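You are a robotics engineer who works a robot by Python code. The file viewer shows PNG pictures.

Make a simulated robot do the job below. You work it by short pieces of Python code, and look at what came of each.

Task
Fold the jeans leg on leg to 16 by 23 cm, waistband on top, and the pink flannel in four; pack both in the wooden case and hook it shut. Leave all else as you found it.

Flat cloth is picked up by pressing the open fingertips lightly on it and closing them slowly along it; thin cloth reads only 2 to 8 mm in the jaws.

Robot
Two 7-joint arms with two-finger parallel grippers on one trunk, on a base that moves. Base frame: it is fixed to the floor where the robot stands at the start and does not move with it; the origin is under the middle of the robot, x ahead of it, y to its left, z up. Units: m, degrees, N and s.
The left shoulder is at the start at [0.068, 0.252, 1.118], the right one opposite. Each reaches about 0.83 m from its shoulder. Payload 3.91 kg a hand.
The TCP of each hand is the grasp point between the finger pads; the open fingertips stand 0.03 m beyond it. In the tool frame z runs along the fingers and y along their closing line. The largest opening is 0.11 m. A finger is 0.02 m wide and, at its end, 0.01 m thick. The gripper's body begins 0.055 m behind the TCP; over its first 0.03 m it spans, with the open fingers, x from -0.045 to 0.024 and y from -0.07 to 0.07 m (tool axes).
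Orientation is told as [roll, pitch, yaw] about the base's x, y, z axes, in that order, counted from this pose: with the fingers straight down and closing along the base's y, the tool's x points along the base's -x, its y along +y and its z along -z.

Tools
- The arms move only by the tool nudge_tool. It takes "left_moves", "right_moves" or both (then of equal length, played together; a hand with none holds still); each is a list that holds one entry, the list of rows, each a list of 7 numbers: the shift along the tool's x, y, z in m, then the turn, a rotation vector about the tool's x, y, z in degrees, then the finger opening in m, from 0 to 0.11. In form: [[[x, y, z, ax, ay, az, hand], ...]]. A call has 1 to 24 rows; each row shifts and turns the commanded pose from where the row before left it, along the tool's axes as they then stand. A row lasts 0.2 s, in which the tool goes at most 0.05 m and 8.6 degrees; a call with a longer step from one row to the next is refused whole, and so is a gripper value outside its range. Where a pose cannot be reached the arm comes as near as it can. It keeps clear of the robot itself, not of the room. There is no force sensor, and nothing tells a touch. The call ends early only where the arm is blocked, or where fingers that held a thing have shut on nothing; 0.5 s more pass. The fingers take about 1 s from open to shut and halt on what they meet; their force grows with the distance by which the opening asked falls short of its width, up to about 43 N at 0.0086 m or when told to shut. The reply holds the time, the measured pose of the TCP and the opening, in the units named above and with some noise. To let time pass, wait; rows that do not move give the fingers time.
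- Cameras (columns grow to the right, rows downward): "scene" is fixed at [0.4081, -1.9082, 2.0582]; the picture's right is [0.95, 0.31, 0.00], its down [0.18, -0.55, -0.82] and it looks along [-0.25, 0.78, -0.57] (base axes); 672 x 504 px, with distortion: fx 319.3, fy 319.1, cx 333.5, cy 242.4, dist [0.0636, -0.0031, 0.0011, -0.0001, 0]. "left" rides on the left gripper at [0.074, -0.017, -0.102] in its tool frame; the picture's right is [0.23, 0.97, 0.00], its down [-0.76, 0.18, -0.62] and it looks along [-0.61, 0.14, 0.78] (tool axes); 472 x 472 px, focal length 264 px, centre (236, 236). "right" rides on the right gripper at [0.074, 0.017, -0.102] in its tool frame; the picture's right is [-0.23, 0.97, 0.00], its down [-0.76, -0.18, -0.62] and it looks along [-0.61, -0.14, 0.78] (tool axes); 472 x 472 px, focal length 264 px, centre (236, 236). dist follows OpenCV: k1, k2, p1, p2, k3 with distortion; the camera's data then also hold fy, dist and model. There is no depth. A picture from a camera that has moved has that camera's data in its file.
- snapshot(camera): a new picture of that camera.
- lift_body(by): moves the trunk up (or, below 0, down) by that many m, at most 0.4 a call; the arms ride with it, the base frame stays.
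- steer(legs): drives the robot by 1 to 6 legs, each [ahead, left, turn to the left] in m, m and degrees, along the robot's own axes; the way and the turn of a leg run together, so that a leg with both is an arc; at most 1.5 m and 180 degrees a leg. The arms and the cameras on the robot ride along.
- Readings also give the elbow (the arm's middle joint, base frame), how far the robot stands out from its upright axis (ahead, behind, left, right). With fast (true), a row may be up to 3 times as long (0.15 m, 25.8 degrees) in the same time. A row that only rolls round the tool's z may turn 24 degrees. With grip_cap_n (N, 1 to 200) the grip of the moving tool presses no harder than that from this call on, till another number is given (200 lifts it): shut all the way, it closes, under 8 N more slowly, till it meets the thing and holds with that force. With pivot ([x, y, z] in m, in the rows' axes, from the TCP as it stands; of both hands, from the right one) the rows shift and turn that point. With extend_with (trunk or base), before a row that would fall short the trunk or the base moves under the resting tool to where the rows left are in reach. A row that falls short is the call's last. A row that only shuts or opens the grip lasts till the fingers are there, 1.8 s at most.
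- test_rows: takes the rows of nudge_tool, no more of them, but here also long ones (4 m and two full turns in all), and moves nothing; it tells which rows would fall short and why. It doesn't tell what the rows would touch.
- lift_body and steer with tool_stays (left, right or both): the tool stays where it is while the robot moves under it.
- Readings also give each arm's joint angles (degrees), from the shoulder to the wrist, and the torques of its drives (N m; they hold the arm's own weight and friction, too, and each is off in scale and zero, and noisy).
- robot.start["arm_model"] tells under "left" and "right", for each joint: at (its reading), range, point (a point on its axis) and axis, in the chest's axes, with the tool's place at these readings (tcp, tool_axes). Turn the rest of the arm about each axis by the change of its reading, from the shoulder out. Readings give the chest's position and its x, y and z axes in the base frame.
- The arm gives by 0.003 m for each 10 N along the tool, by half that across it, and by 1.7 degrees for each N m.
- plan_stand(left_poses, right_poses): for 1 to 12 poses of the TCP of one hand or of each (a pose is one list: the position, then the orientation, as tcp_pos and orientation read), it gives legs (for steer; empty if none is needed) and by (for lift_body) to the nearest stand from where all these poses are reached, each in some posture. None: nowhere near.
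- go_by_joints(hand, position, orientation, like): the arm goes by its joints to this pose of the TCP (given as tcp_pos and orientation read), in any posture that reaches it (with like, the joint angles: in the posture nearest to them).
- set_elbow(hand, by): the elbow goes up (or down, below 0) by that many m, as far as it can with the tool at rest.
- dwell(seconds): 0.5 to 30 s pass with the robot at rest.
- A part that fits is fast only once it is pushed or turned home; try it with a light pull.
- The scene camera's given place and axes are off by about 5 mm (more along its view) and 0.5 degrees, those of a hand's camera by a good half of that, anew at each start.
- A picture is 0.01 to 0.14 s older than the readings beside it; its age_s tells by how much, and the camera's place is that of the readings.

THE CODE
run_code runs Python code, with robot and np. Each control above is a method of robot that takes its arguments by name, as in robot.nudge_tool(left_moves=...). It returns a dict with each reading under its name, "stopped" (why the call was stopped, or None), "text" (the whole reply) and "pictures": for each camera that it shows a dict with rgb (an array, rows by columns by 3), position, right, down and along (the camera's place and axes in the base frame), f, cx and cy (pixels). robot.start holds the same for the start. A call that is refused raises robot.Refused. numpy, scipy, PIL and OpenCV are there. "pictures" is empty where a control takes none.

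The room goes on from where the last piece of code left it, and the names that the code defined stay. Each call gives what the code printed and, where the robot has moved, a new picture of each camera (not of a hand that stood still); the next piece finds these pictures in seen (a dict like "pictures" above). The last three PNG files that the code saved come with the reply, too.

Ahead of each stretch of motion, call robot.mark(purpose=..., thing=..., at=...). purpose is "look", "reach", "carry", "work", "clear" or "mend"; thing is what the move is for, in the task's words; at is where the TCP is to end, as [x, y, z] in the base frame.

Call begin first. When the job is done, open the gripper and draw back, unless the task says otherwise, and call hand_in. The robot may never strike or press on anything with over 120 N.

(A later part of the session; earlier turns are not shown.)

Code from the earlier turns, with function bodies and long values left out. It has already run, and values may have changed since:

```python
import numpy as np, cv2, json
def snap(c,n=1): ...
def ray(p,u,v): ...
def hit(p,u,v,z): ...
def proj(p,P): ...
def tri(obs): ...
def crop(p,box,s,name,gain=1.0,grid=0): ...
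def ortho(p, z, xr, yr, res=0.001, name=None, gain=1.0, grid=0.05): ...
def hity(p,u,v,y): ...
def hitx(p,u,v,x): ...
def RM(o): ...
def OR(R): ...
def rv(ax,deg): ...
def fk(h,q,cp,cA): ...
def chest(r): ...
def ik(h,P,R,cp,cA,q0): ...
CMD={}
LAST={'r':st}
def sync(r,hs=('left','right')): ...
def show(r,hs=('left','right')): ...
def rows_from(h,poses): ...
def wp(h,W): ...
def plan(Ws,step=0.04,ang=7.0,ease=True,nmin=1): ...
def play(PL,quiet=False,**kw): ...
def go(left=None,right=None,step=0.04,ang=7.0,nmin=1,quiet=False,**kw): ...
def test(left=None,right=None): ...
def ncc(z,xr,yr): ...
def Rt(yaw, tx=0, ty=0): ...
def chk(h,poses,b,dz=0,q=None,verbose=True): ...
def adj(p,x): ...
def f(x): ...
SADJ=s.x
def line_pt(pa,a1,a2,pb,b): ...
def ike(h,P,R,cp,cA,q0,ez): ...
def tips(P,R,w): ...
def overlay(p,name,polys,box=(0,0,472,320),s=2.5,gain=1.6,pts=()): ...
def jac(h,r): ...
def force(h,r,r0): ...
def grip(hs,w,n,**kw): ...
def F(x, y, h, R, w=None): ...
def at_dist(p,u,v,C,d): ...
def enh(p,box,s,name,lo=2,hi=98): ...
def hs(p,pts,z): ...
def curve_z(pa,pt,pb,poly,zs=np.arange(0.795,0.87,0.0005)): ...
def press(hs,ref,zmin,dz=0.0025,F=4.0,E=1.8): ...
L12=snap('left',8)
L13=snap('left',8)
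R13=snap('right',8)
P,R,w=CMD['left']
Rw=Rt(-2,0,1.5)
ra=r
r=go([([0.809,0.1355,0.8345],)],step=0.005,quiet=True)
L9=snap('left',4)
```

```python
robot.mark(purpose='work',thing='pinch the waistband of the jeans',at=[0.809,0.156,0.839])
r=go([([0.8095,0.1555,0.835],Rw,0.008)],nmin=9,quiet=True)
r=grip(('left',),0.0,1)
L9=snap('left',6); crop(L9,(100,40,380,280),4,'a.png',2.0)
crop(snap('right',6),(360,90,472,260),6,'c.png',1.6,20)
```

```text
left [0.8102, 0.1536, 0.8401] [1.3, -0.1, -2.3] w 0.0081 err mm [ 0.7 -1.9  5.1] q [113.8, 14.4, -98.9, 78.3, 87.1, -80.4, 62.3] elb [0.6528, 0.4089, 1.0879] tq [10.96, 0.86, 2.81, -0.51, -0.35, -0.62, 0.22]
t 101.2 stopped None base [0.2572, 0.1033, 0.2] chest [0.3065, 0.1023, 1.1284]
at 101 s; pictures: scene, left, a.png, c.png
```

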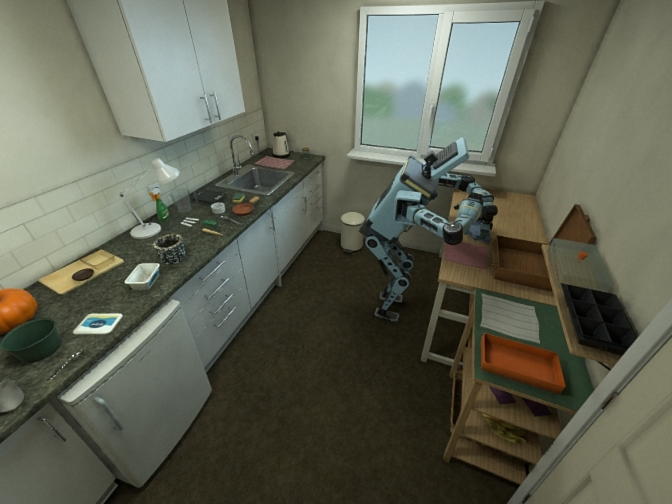

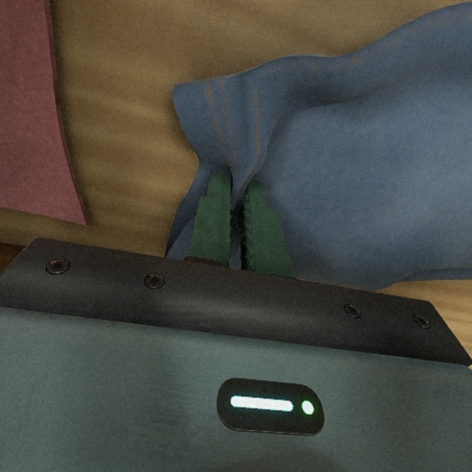

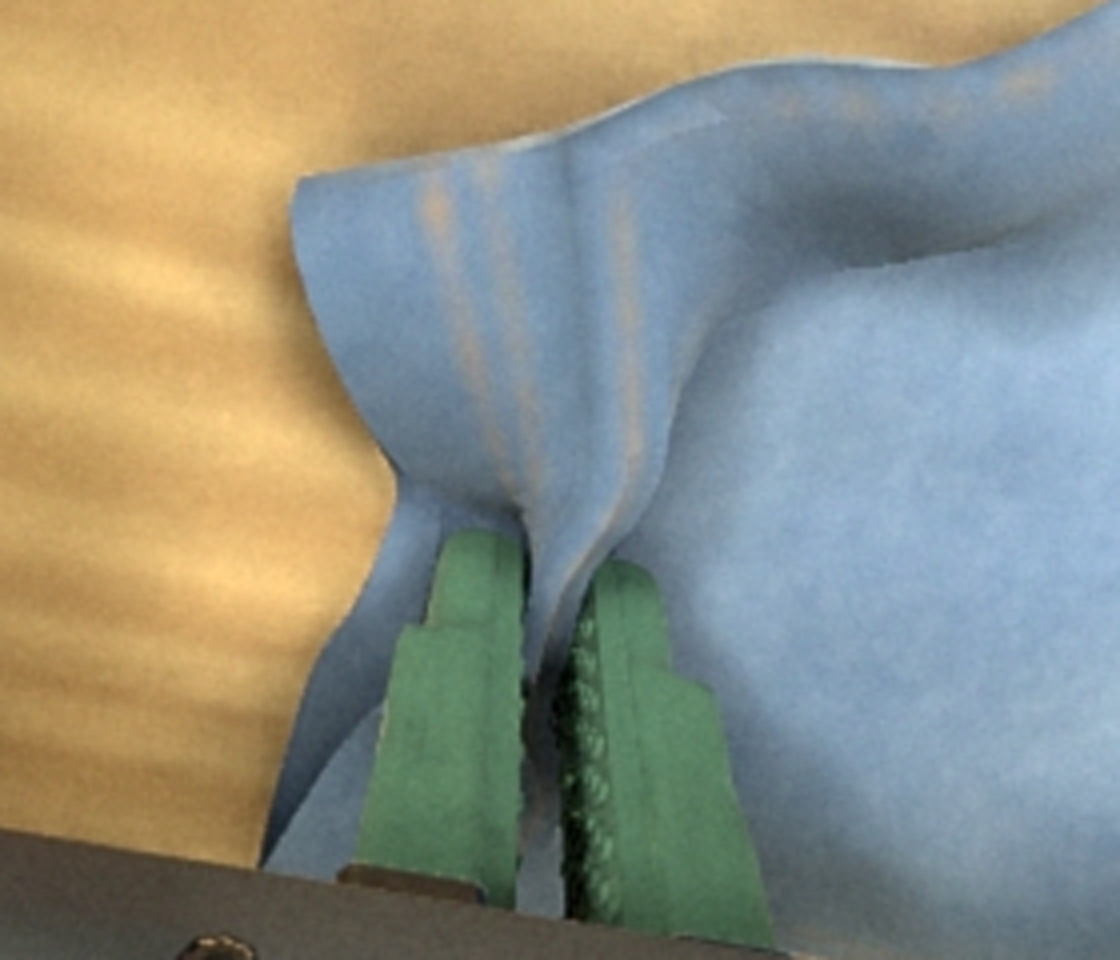

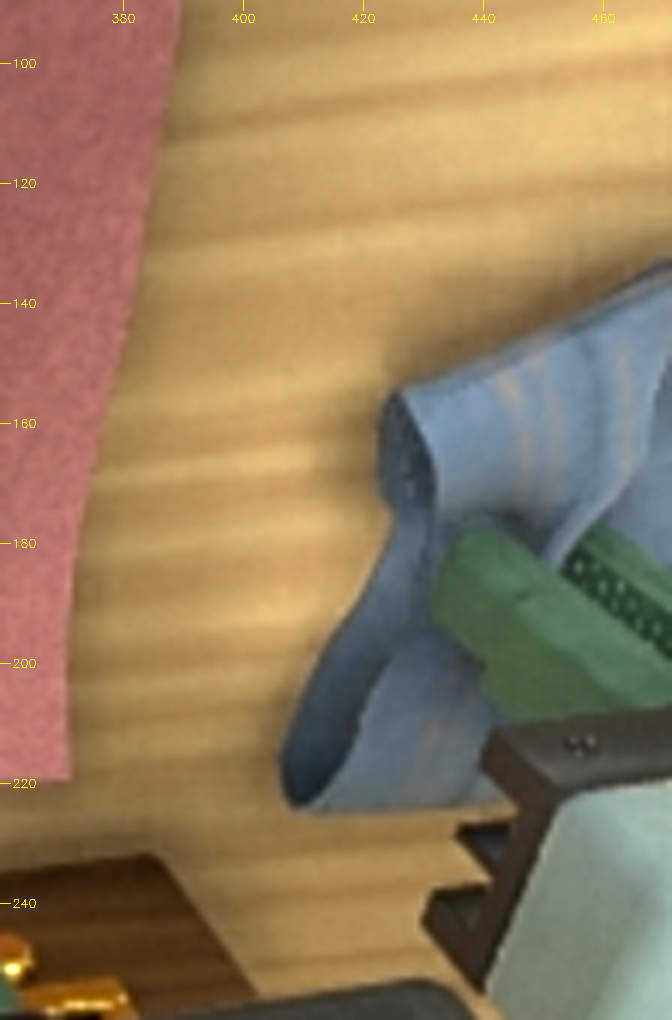

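```python
robot.mark(purpose='work',thing='fold the waist of the jeans over the legs',at=[0.787,0.50,0.875])
r=go([F(0.809,0.165,0.04,Rt(-2,0,-3)),F(0.807,0.20,0.09,Rt(-2,0,-10)),F(0.804,0.255,0.13,Rt(-1,0,-18))],step=0.022)
L9=snap('left',6); crop(L9,(0,0,472,280),2.5,'a.png',1.8,20)
S=snap('scene',8); crop(S,(440,170,520,260),11,'c.png',1.5)
```

```text
left [0.8038, 0.2639, 0.9606] [-18.1, -0.5, -1.1] w 0.0066 err mm [-0.2 -0.4  0.1] q [117.3, 40.9, -85.3, 94.1, 100.4, -79.6, 51.4] elb [0.5959, 0.55, 1.1189] tq [13.67, -0.14, 6.8, 0.5, 0.17, 0.36, 0.31]
t 103.5 stopped None base [0.2572, 0.1033, 0.2] chest [0.3071, 0.1024, 1.1297]
at 105 s; pictures: scene, left, a.png, c.png
```

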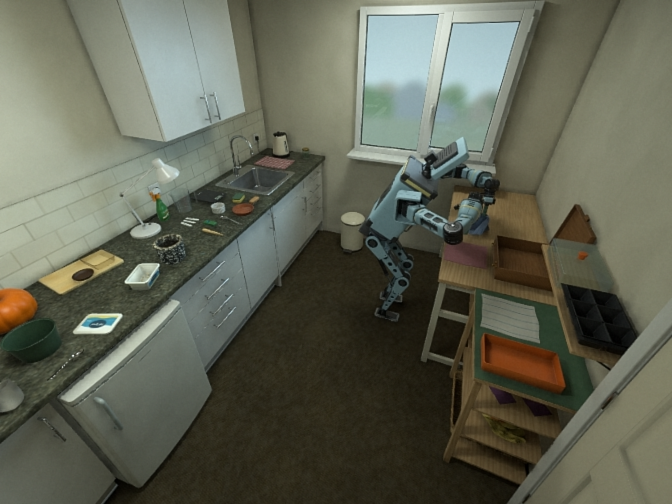

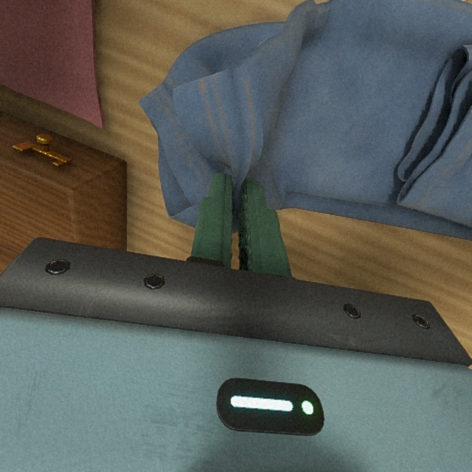

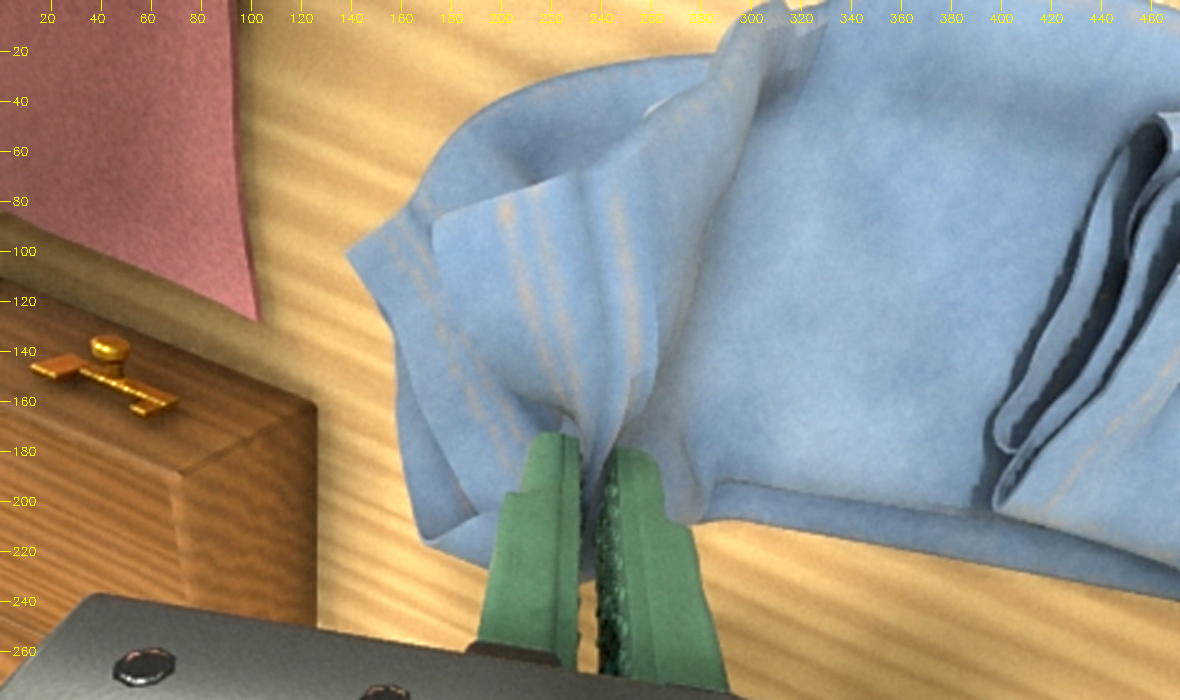

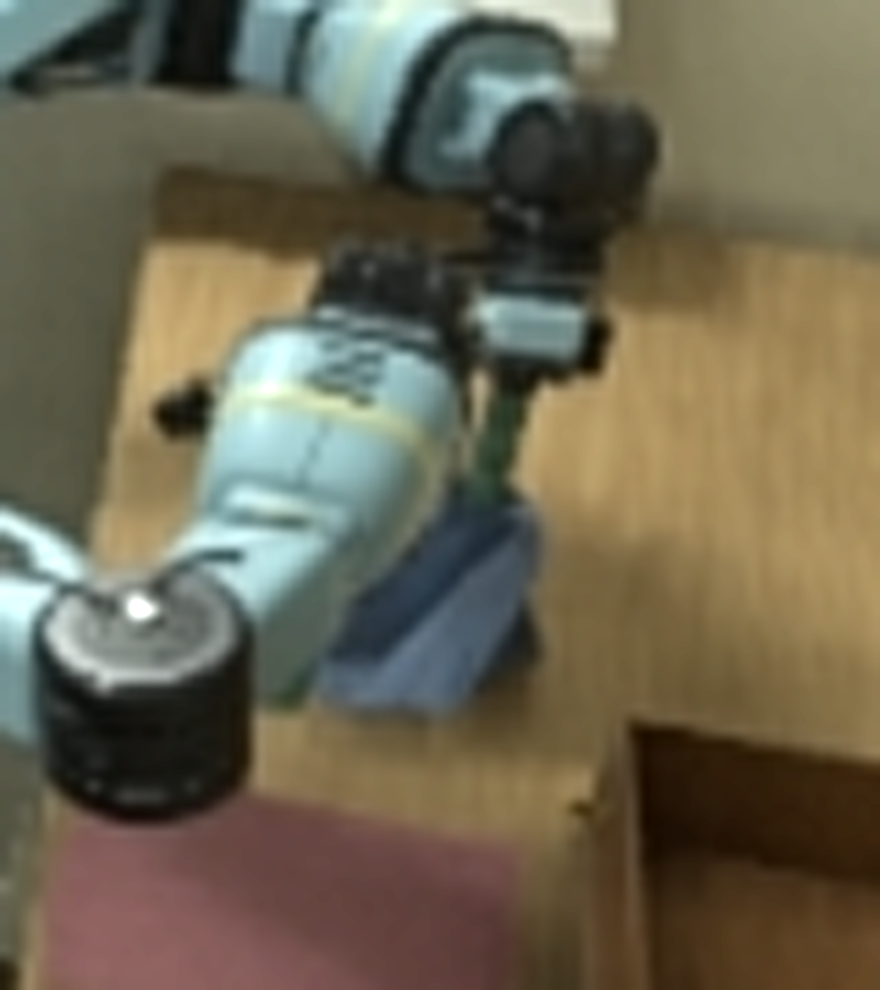

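```python
Sa=adj(snap('scene',16),SADJ); crop(Sa,(460,205,500,245),24,'c.png',1.8,5)
Ft=CMD['left'][0]+0.03*CMD['left'][1][:,2]; print(Ft,proj(Sa,Ft))
for pt in [(139,101),(174,88),(168,213),(157,135),(200,38)]:
    print(pt,[(hit(L9,*pt,z).round(3)[:2].tolist(),z,proj(Sa,hit(L9,*pt,z))[0].round(1).tolist(),round(float(np.linalg.norm(hit(L9,*pt,z)-Ft)),3)) for z in (0.82,0.85,0.88,0.91)])
crop(snap('right',6),(340,60,472,280),5,'a.png',1.6,20)
```

```text
[0.804 0.255 0.932] [[483.33407    215.14770684]]
(139, 101) [([0.806, 0.117], 0.82, [480.4, 239.3], 0.177), ([0.797, 0.138], 0.85, [479.9, 233.8], 0.143), ([0.788, 0.158], 0.88, [479.4, 228.4], 0.111), ([0.778, 0.178], 0.91, [478.9, 222.9], 0.084)]
(174, 88) [([0.786, 0.154], 0.82, [476.8, 236.0], 0.152), ([0.779, 0.169], 0.85, [476.8, 231.0], 0.121), ([0.772, 0.185], 0.88, [476.7, 226.0], 0.093), ([0.765, 0.201], 0.91, [476.7, 220.9], 0.07)]
(168, 213) [([0.924, 0.155], 0.82, [499.1, 239.3], 0.192), ([0.9, 0.171], 0.85, [496.3, 233.8], 0.152), ([0.876, 0.186], 0.88, [493.5, 228.3], 0.112), ([0.852, 0.202], 0.91, [490.7, 222.8], 0.075)]
(157, 135) [([0.833, 0.138], 0.82, [484.6, 238.4], 0.165), ([0.821, 0.155], 0.85, [483.6, 233.0], 0.13), ([0.808, 0.173], 0.88, [482.6, 227.7], 0.097), ([0.795, 0.191], 0.91, [481.6, 222.3], 0.068)]
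(200, 38) [([0.744, 0.174], 0.82, [470.3, 233.5], 0.151), ([0.743, 0.187], 0.85, [471.0, 228.8], 0.123), ([0.741, 0.2], 0.88, [471.8, 224.1], 0.098), ([0.739, 0.213], 0.91, [472.5, 219.4], 0.08)]
at 105 s; pictures: c.png, a.png
```

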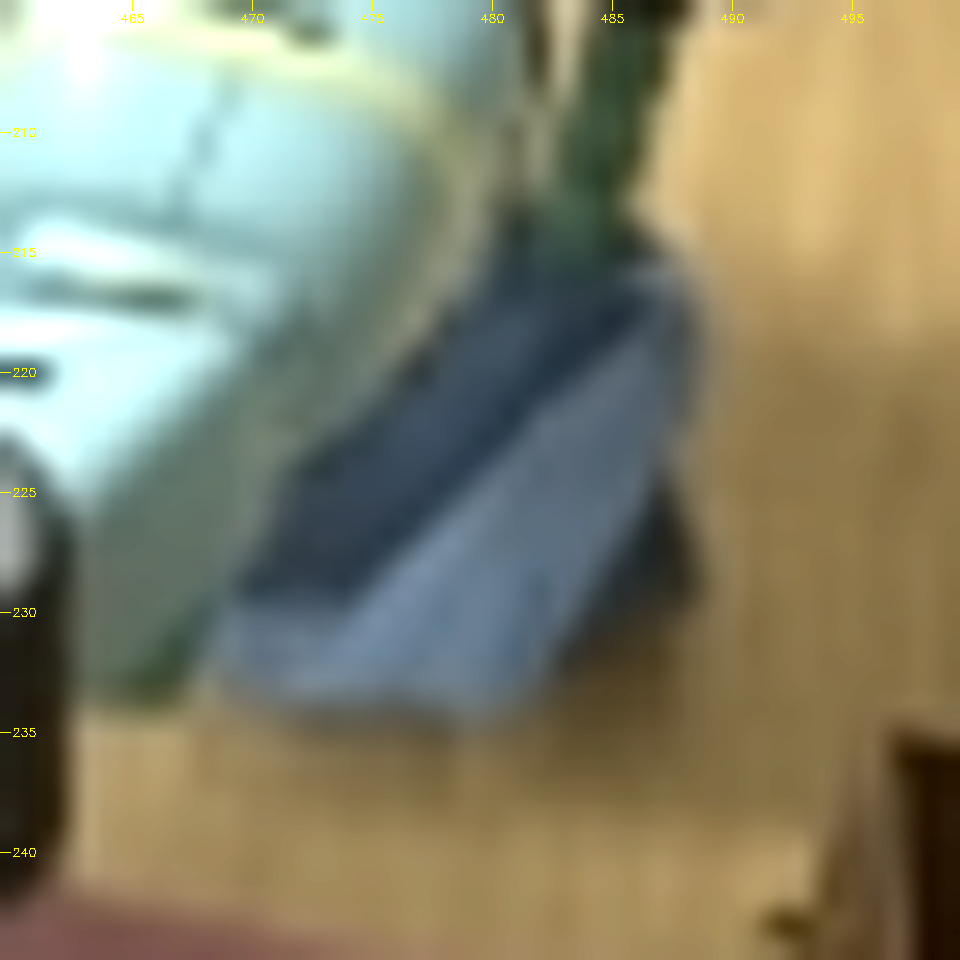

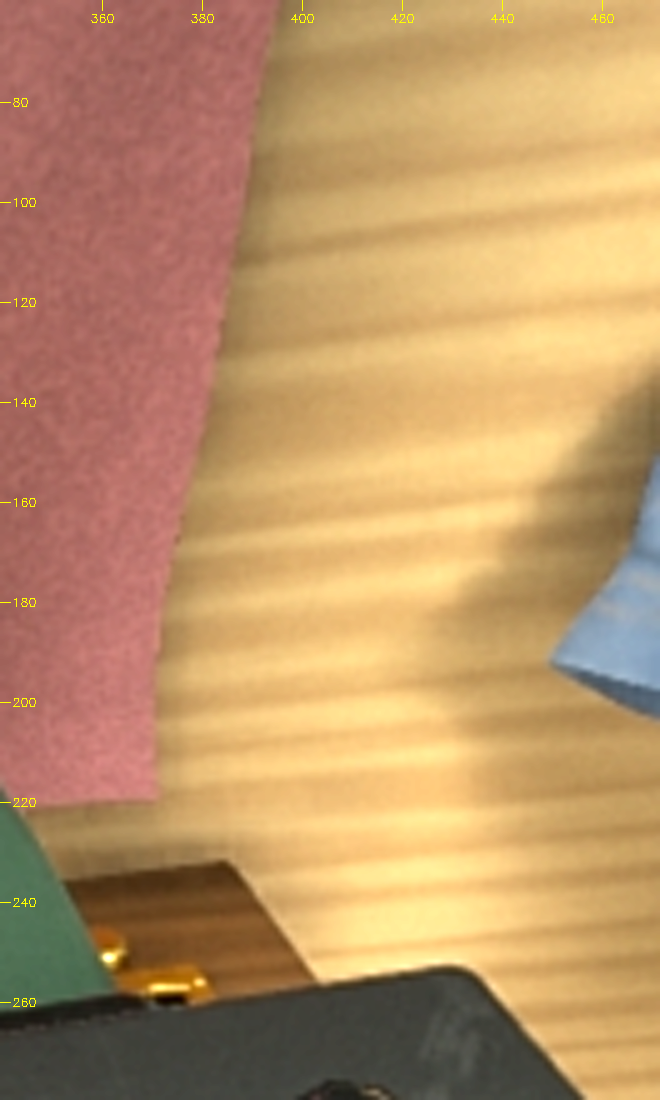

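```python
robot.mark(purpose='mend',thing='waist of the jeans, only half gripped',at=[0.809,0.165,0.85])
r=go([F(0.807,0.20,0.092,Rt(-2,0,-10)),F(0.809,0.168,0.048,Rt(-2,0,-3)),F(0.809,0.166,0.018,Rt(-2,0,2))],step=0.02)
L9=snap('left',6); crop(L9,(0,0,472,280),2.5,'a.png',1.8,20)
crop(snap('right',6),(360,90,472,260),6,'c.png',1.6,20)
```

```text
left [0.8096, 0.1648, 0.8501] [2.1, -0.1, -1.8] w 0.0066 err mm [ 0.6 -0.2  0.1] q [114.5, 16.0, -98.5, 80.0, 87.1, -81.8, 62.8] elb [0.6521, 0.4179, 1.094] tq [14.56, -0.21, 5.75, 0.63, -0.1, -0.09, 0.27]
t 106.9 stopped None base [0.2572, 0.1033, 0.2] chest [0.307, 0.1024, 1.1295]
at 107 s; pictures: scene, left, a.png, c.png
```

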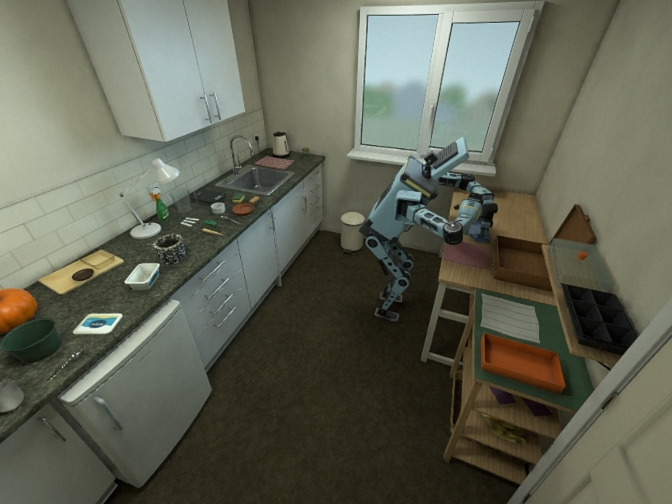

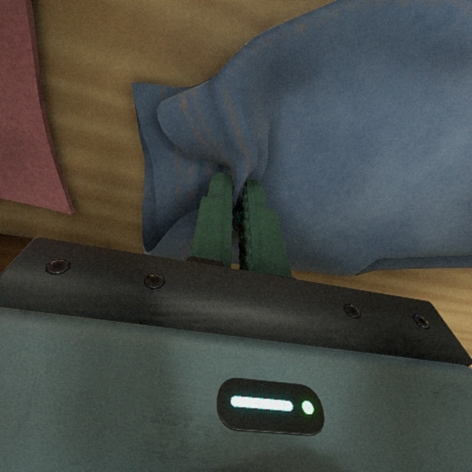

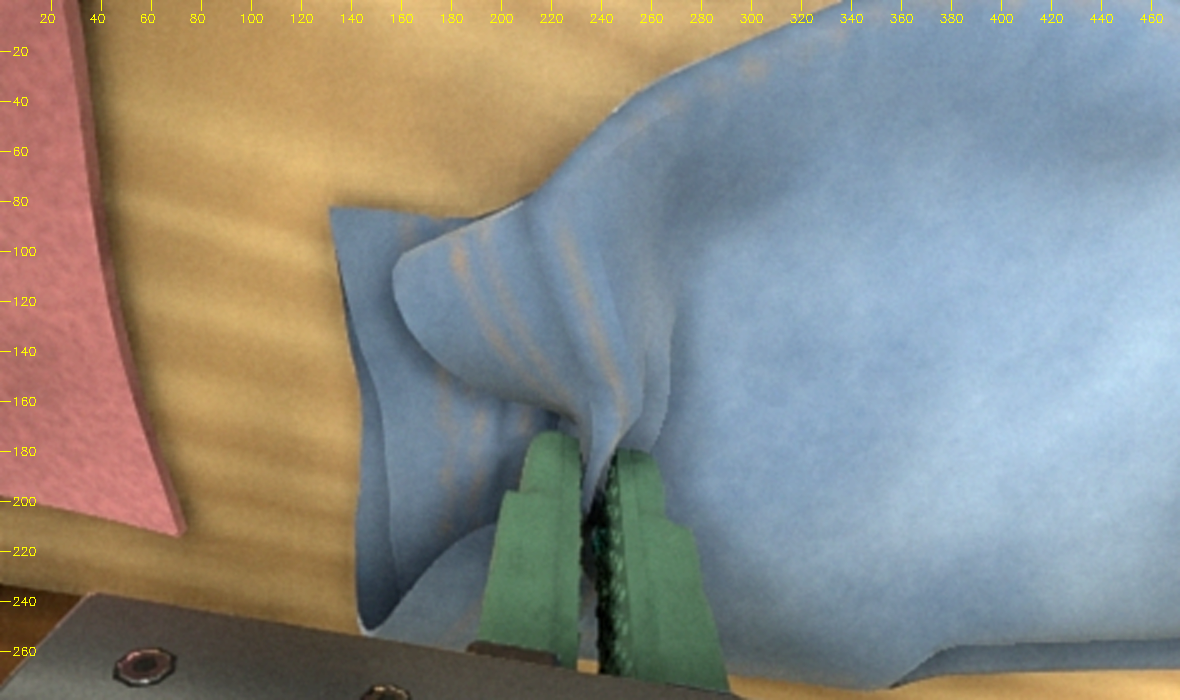

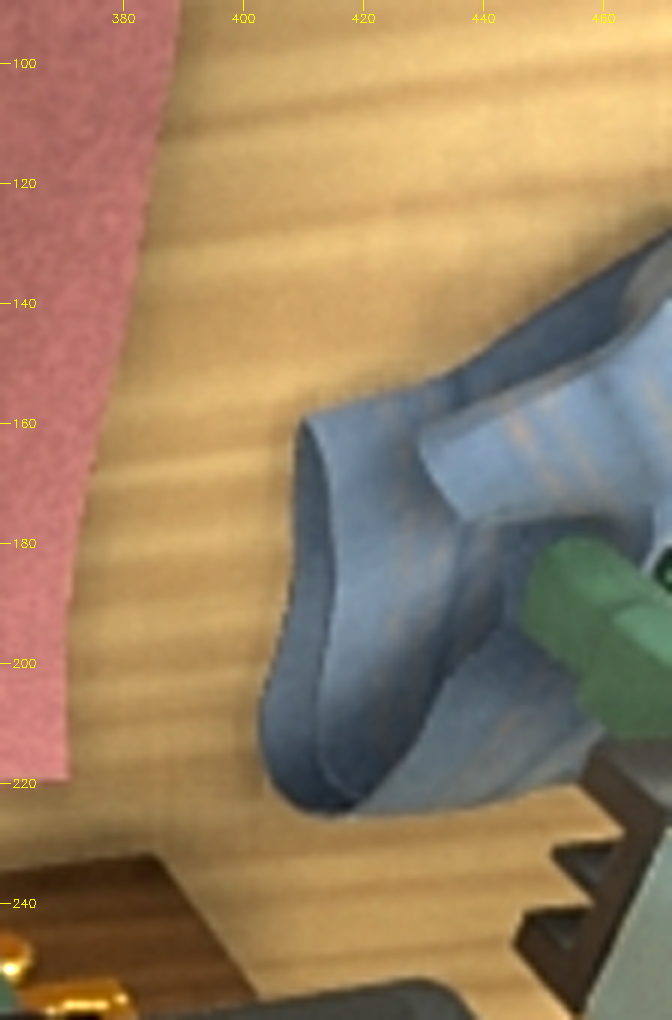

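```python
print('bottom ply end',hs(L9,[(132,83),(138,120),(143,160),(142,200),(143,245)],0.806))
print('front ply end',hs(L9,[(140,125),(151,160),(155,200),(160,230)],0.811))
print('crotch',hs(L9,[(355,275)],0.815),'flannel',hs(L9,[(30,10),(40,110),(72,213)],0.804))
Rr=snap('right',6); print(hs(Rr,[(410,159),(408,185),(403,205)],0.803),hs(Rr,[(415,185),(413,205)],0.812))
print(tri([(L9,132,83),(Rr,410,159)]))
```

```text
bottom ply end [(0.767, 0.107), (0.784, 0.109), (0.805, 0.111), (0.832, 0.11), (0.871, 0.11)]
front ply end [(0.784, 0.111), (0.802, 0.117), (0.828, 0.119), (0.851, 0.123)]
crotch [(0.867, 0.272)] flannel [(0.748, 0.066), (0.789, 0.06), (0.852, 0.065)]
[(0.77, 0.109), (0.808, 0.113), (0.84, 0.112)] [(0.804, 0.117), (0.836, 0.12)]
(array([0.76710108, 0.10688873, 0.80747082]), [array([-0.5,  1.2]), array([ 0.2, -0.5])])
at 107 s; pictures: none, as the robot has not moved
```

```python
Rw=Rt(-2,0,3)
r=go([F(0.807,0.175,0.019,Rw)],quiet=True)
r=go([F(0.805,0.150,0.019,Rw,0.058)],nmin=5)
L9=snap('left',6); P,R,w=CMD['left']; overlay(L9,'a.png',tips(np.r_[P[:2],0.837],R,w),box=(100,40,380,280),s=4,gain=2.0)
crop(snap('right',6),(360,90,472,260),6,'c.png',1.6,20)
```

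```text
left [0.8049, 0.149, 0.8512] [3.0, 0.3, -2.1] w 0.0579 err mm [-0.1  0.6  0.2] q [114.3, 13.4, -98.1, 78.8, 86.9, -83.2, 63.9] elb [0.6539, 0.403, 1.093] tq [14.36, -0.31, 6.16, 0.75, -0.03, 0.08, 0.29]
t 108.8 stopped None base [0.2572, 0.1033, 0.2] chest [0.3071, 0.1024, 1.1295]
at 109 s; pictures: scene, left, a.png, c.png
```

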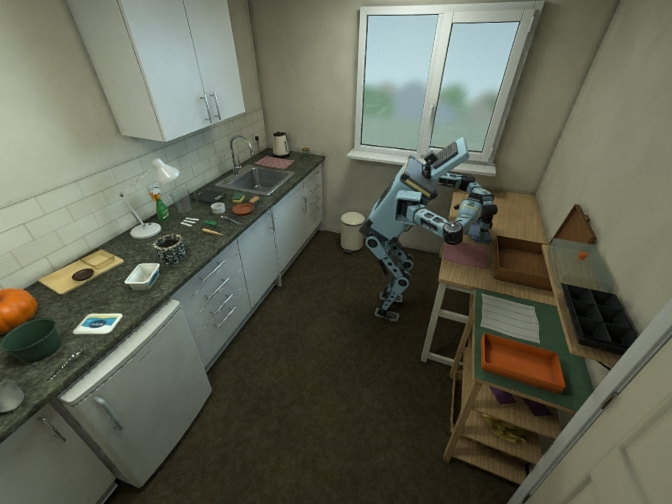

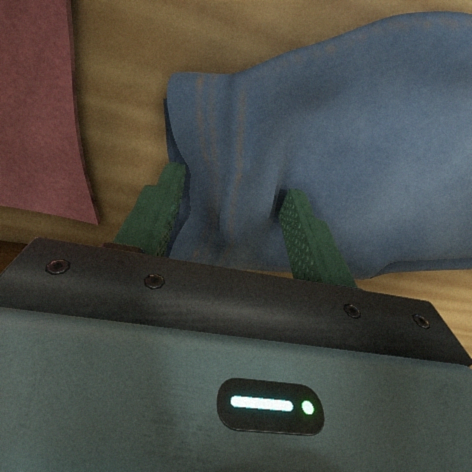

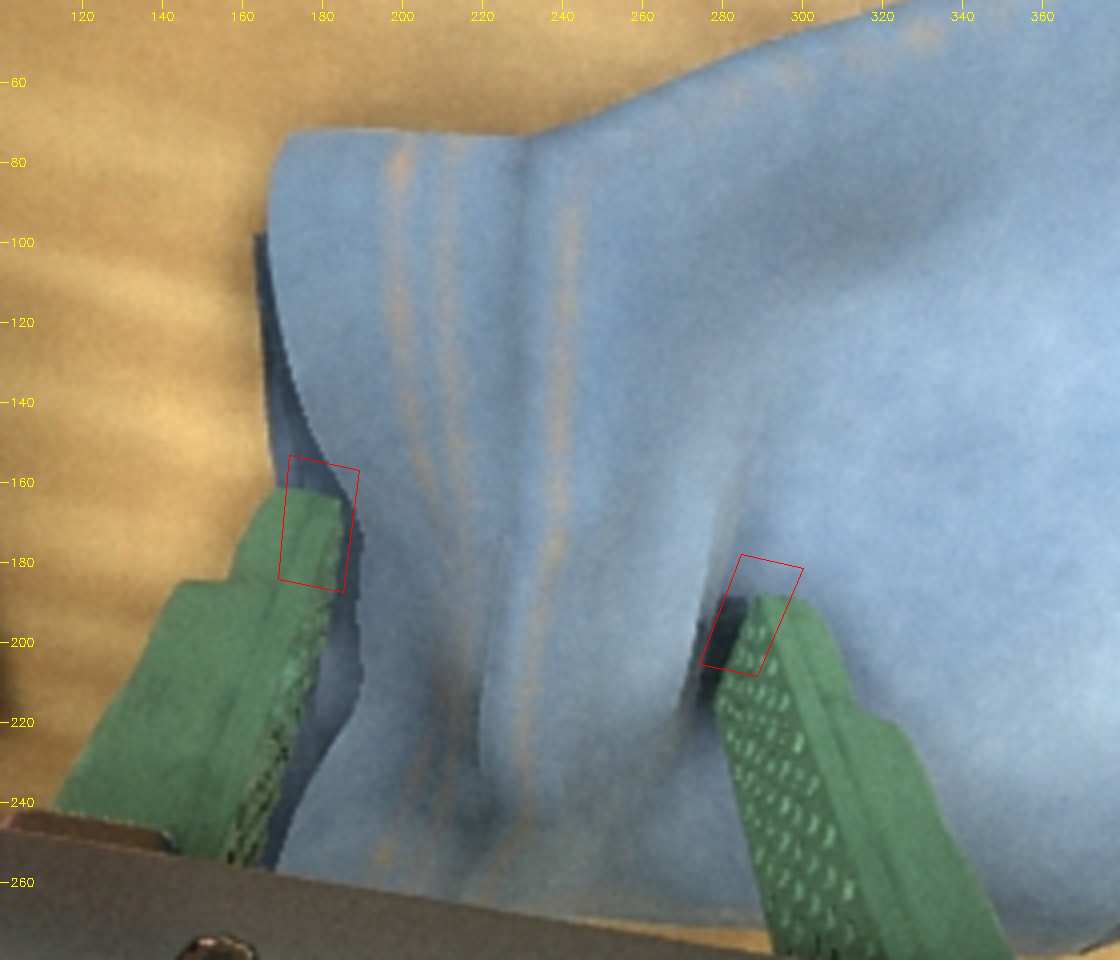

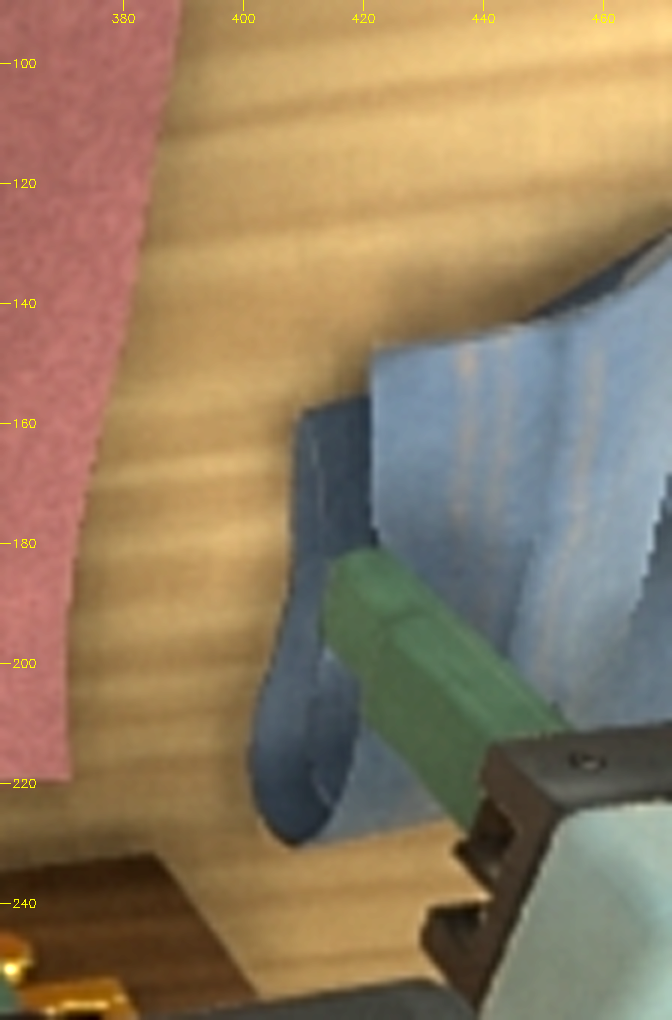

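```python
ra=LAST['r']
r=go([([0.805,0.1475,0.8345],Rw)],step=0.006,quiet=True); print(r['left_tcp_pos'],force('left',r,ra).round(1))
crop(snap('left',4),(100,40,380,280),4,'b.png',2.0)
r=go([([0.8055,0.168,0.8345],Rt(-2,0,8),0.009)],nmin=11,quiet=True)
r=grip(('left',),0.0,1)
L9=snap('left',6); crop(L9,(100,40,380,280),4,'a.png',2.0)
crop(snap('right',6),(360,90,472,260),6,'c.png',1.6,20)
```

```text
[0.8055, 0.1479, 0.8388] [-2.5  2.   8.3]
left [0.8065, 0.1669, 0.8394] [7.7, 0.0, -2.1] w 0.0084 err mm [ 1.  -1.1  4.9] q [114.9, 13.2, -101.2, 78.4, 85.7, -84.5, 64.0] elb [0.6549, 0.4021, 1.0939] tq [10.29, -0.13, 2.9, 1.03, 0.23, -0.12, 0.24]
t 113.0 stopped None base [0.2573, 0.1033, 0.2] chest [0.3068, 0.1023, 1.1288]
at 113 s; pictures: scene, left, b.png, a.png, c.png
```

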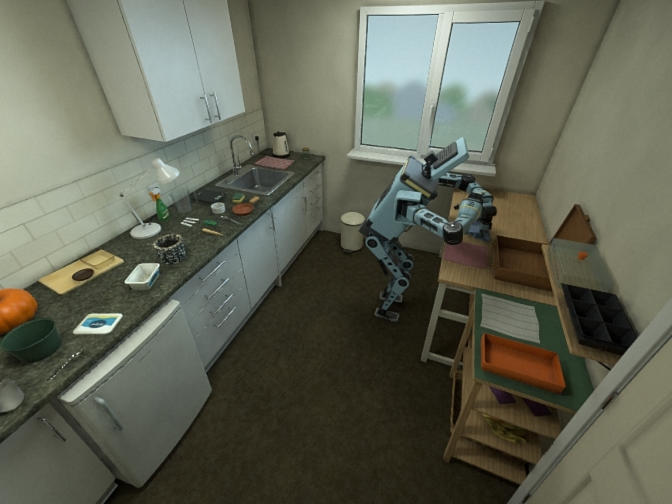

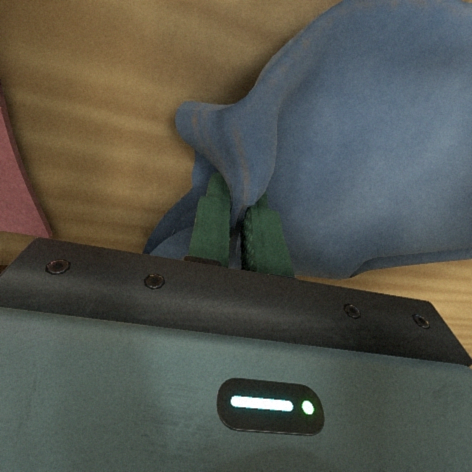

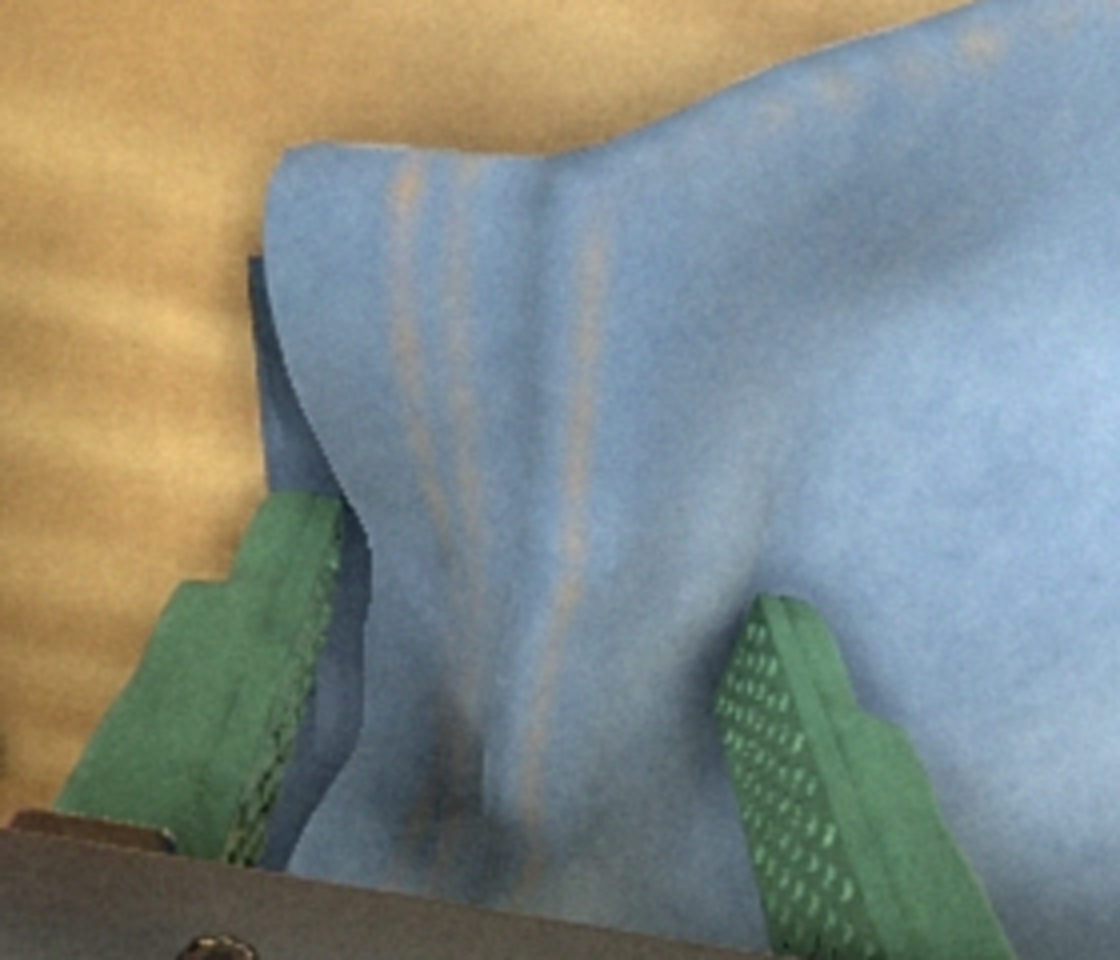

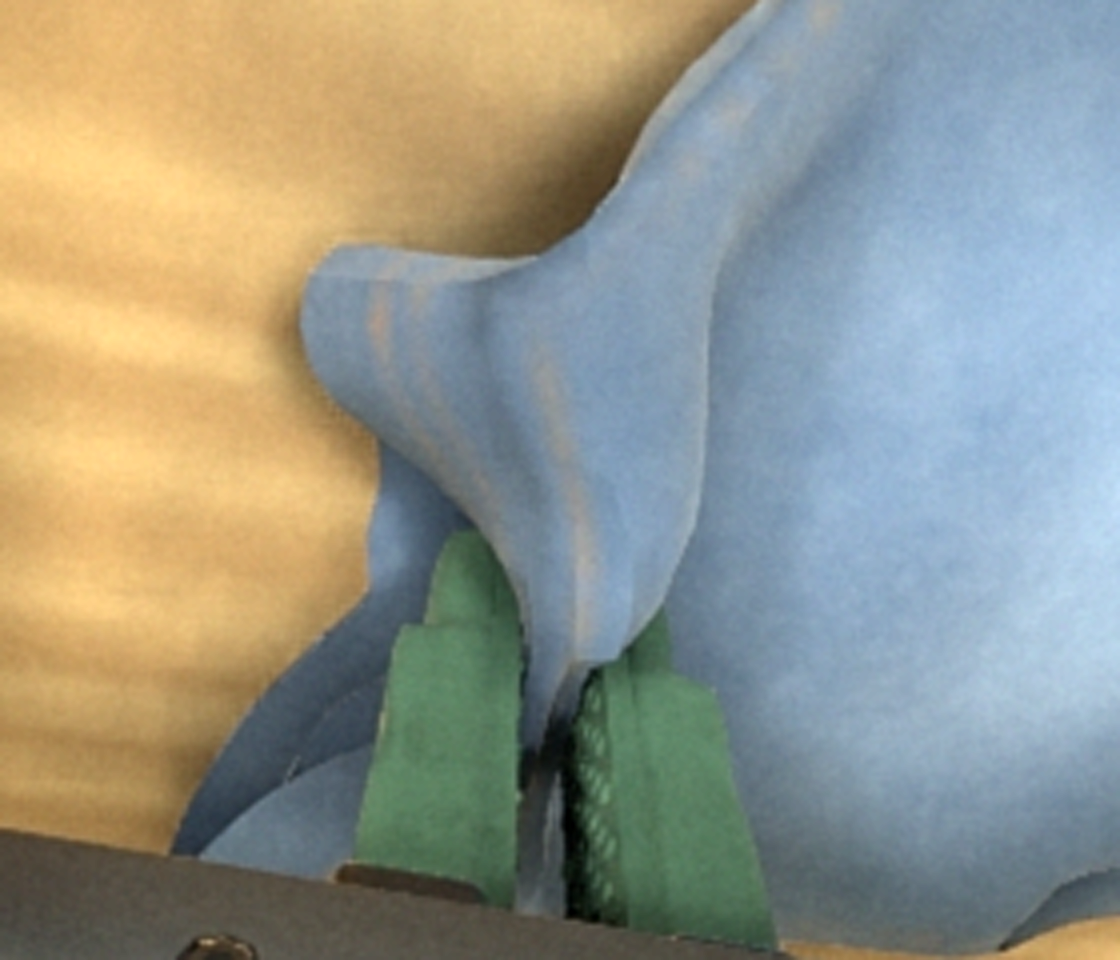

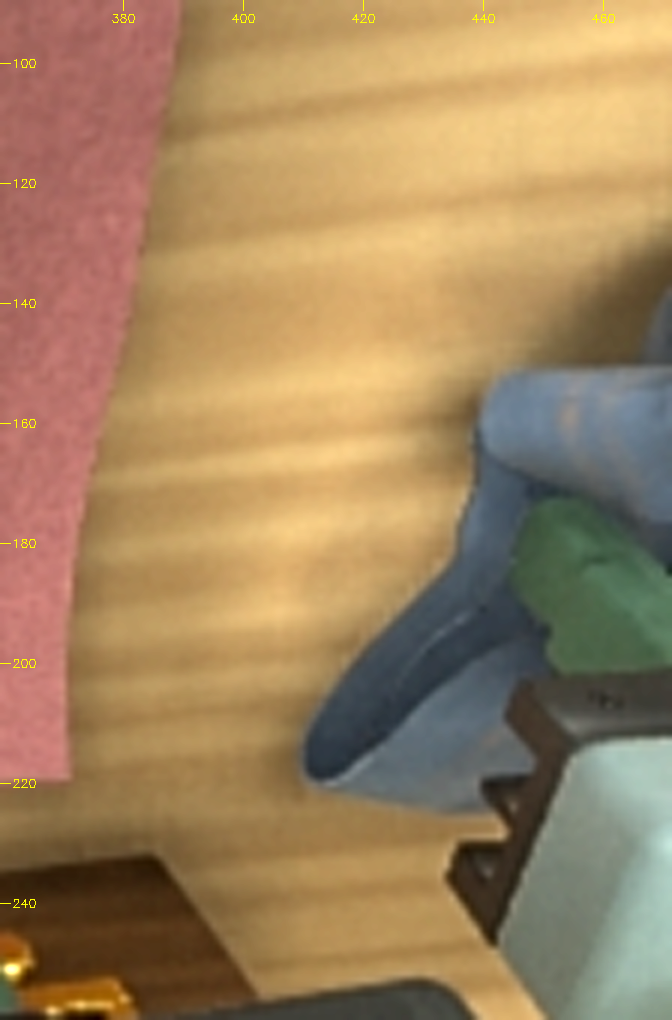

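```python
robot.mark(purpose='work',thing='fold the waist of the jeans over the legs',at=[0.787,0.49,0.875])
r=go([F(0.805,0.18,0.04,Rt(-2,0,2)),F(0.804,0.21,0.085,Rt(-2,0,-7))],step=0.02)
L9=snap('left',6); crop(L9,(0,0,472,280),2.5,'a.png',1.8,20)
Sa=adj(snap('scene',12),SADJ); crop(Sa,(460,205,500,245),20,'c.png',1.8,5)
crop(snap('right',6),(360,90,472,260),6,'b.png',1.6,20)
```

```text
left [0.804, 0.2138, 0.9175] [-7.2, -0.2, -2.0] w 0.0072 err mm [0.  0.1 0.7] q [118.5, 29.4, -92.4, 90.5, 93.6, -81.4, 58.7] elb [0.6299, 0.4922, 1.1178] tq [13.74, -0.82, 6.68, 0.71, 0.04, 0.43, 0.29]
t 114.7 stopped None base [0.2573, 0.1033, 0.2] chest [0.3076, 0.1025, 1.1281]
at 115 s; pictures: scene, left, a.png, c.png, b.png
```

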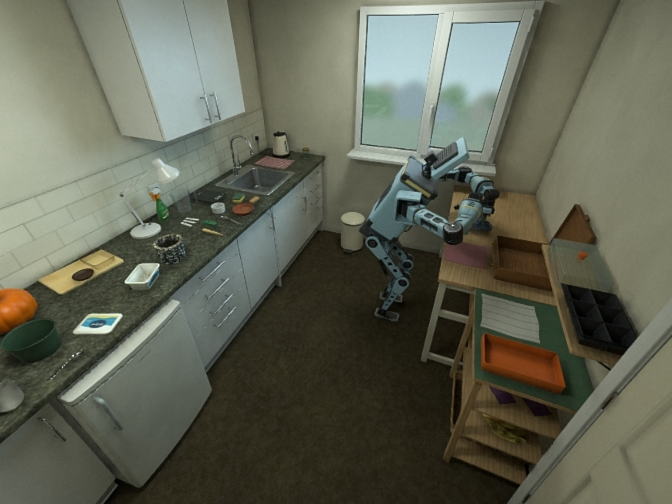

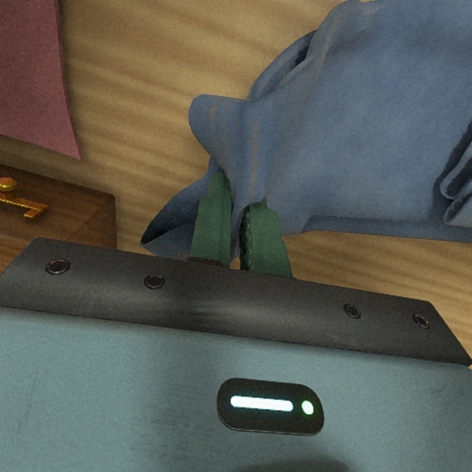

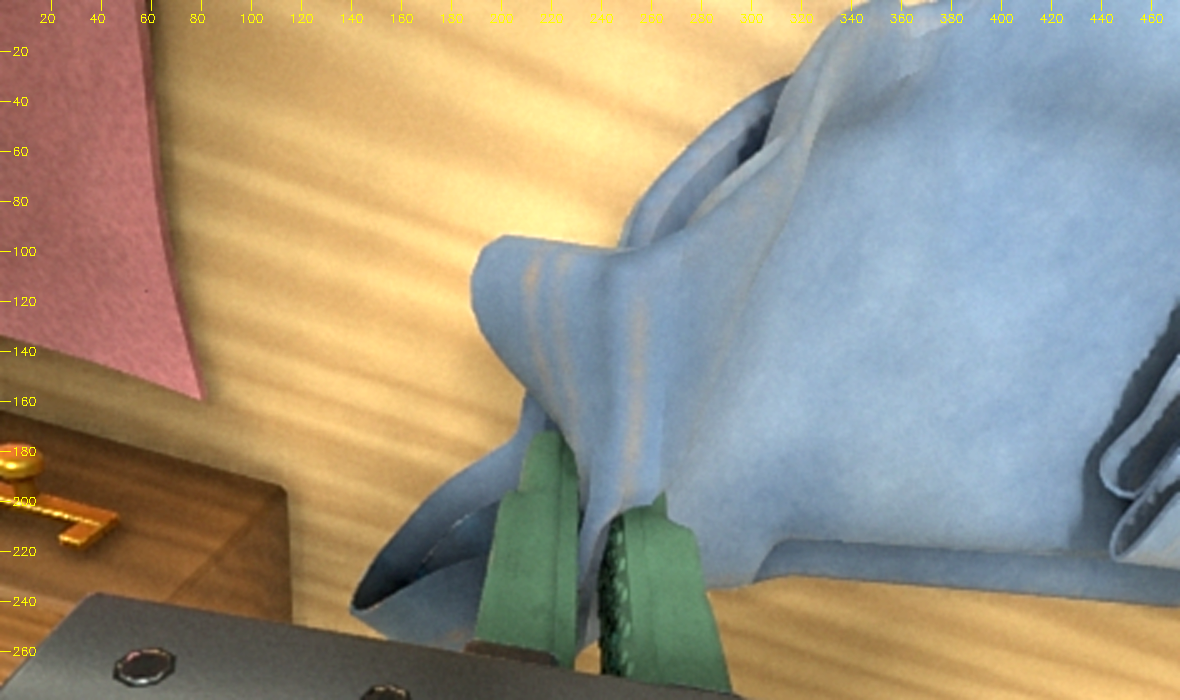

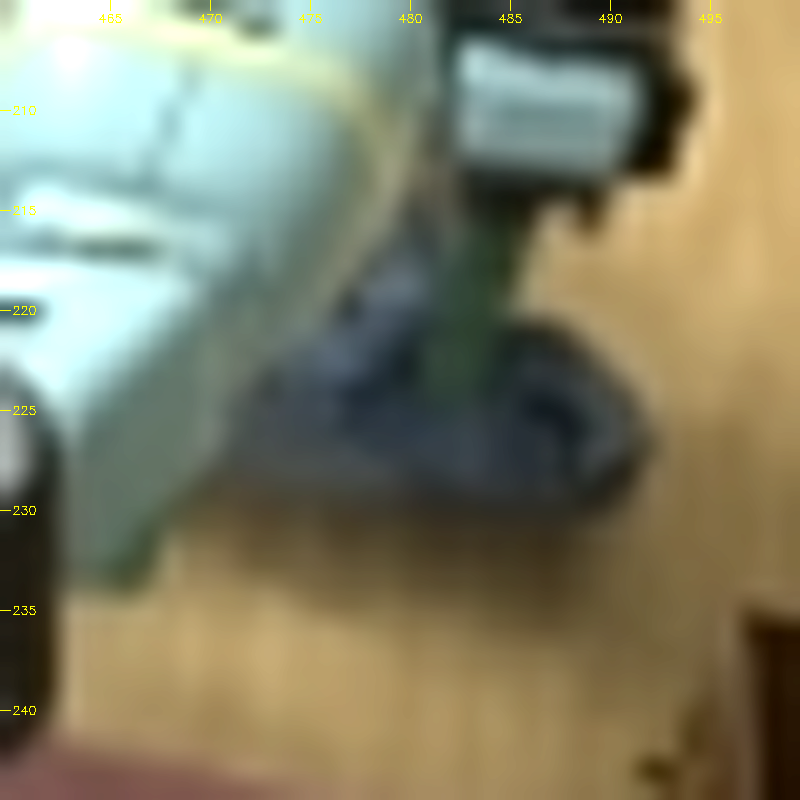

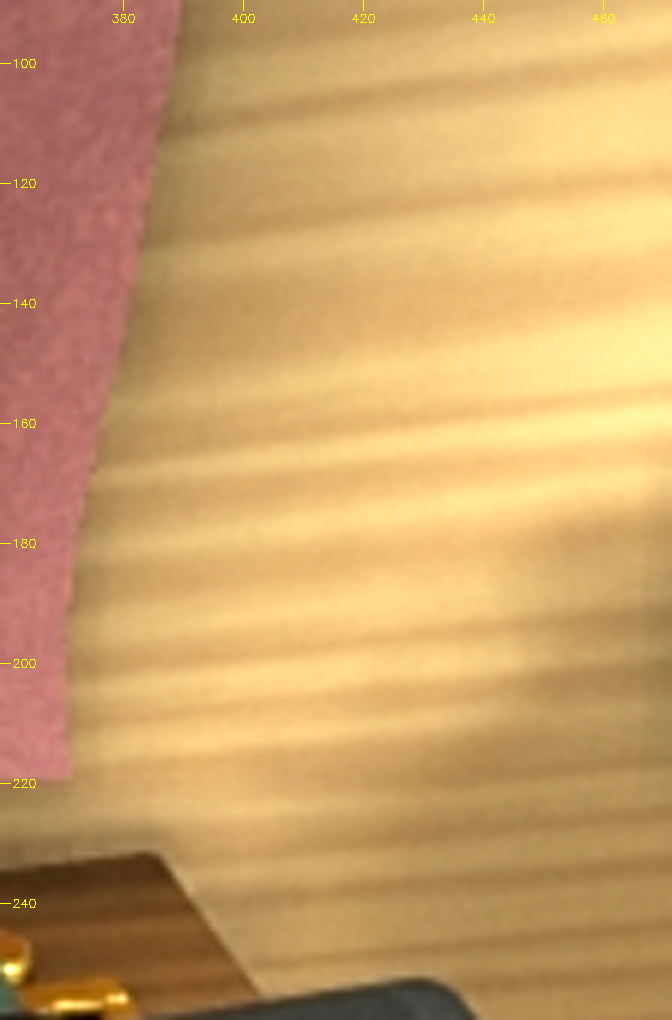

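```python
r=go([F(0.802,0.26,0.122,Rt(-1,0,-16)),F(0.798,0.32,0.138,Rt(0,0,-25)),F(0.793,0.385,0.125,Rt(2,0,-34)),F(0.788,0.43,0.097,Rt(3,0,-41)),F(0.785,0.455,0.065,Rt(4,0,-46))],step=0.022)
L14=snap('left',8); crop(L14,(0,0,472,280),2.5,'a.png',1.8,20)
ortho(L14,0.828,(0.62,0.95),(0.22,0.62),0.0005,'b.png',1.6)
Sa=adj(snap('scene',12),SADJ); crop(Sa,(455,195,500,240),20,'c.png',1.8,5)
```

```text
left [0.7854, 0.4765, 0.8881] [-45.9, 3.0, 2.8] w 0.0066 err mm [ 0.4 -0.1  0.3] q [98.4, 65.4, -78.7, 77.3, 130.1, -75.9, 6.0] elb [0.4821, 0.645, 1.0691] tq [10.27, 3.93, 6.49, 1.53, 0.69, 0.04, 0.22]
t 118.1 stopped None base [0.2573, 0.1033, 0.2] chest [0.3075, 0.1024, 1.1284]
at 118 s; pictures: scene, left, a.png, b.png, c.png
```

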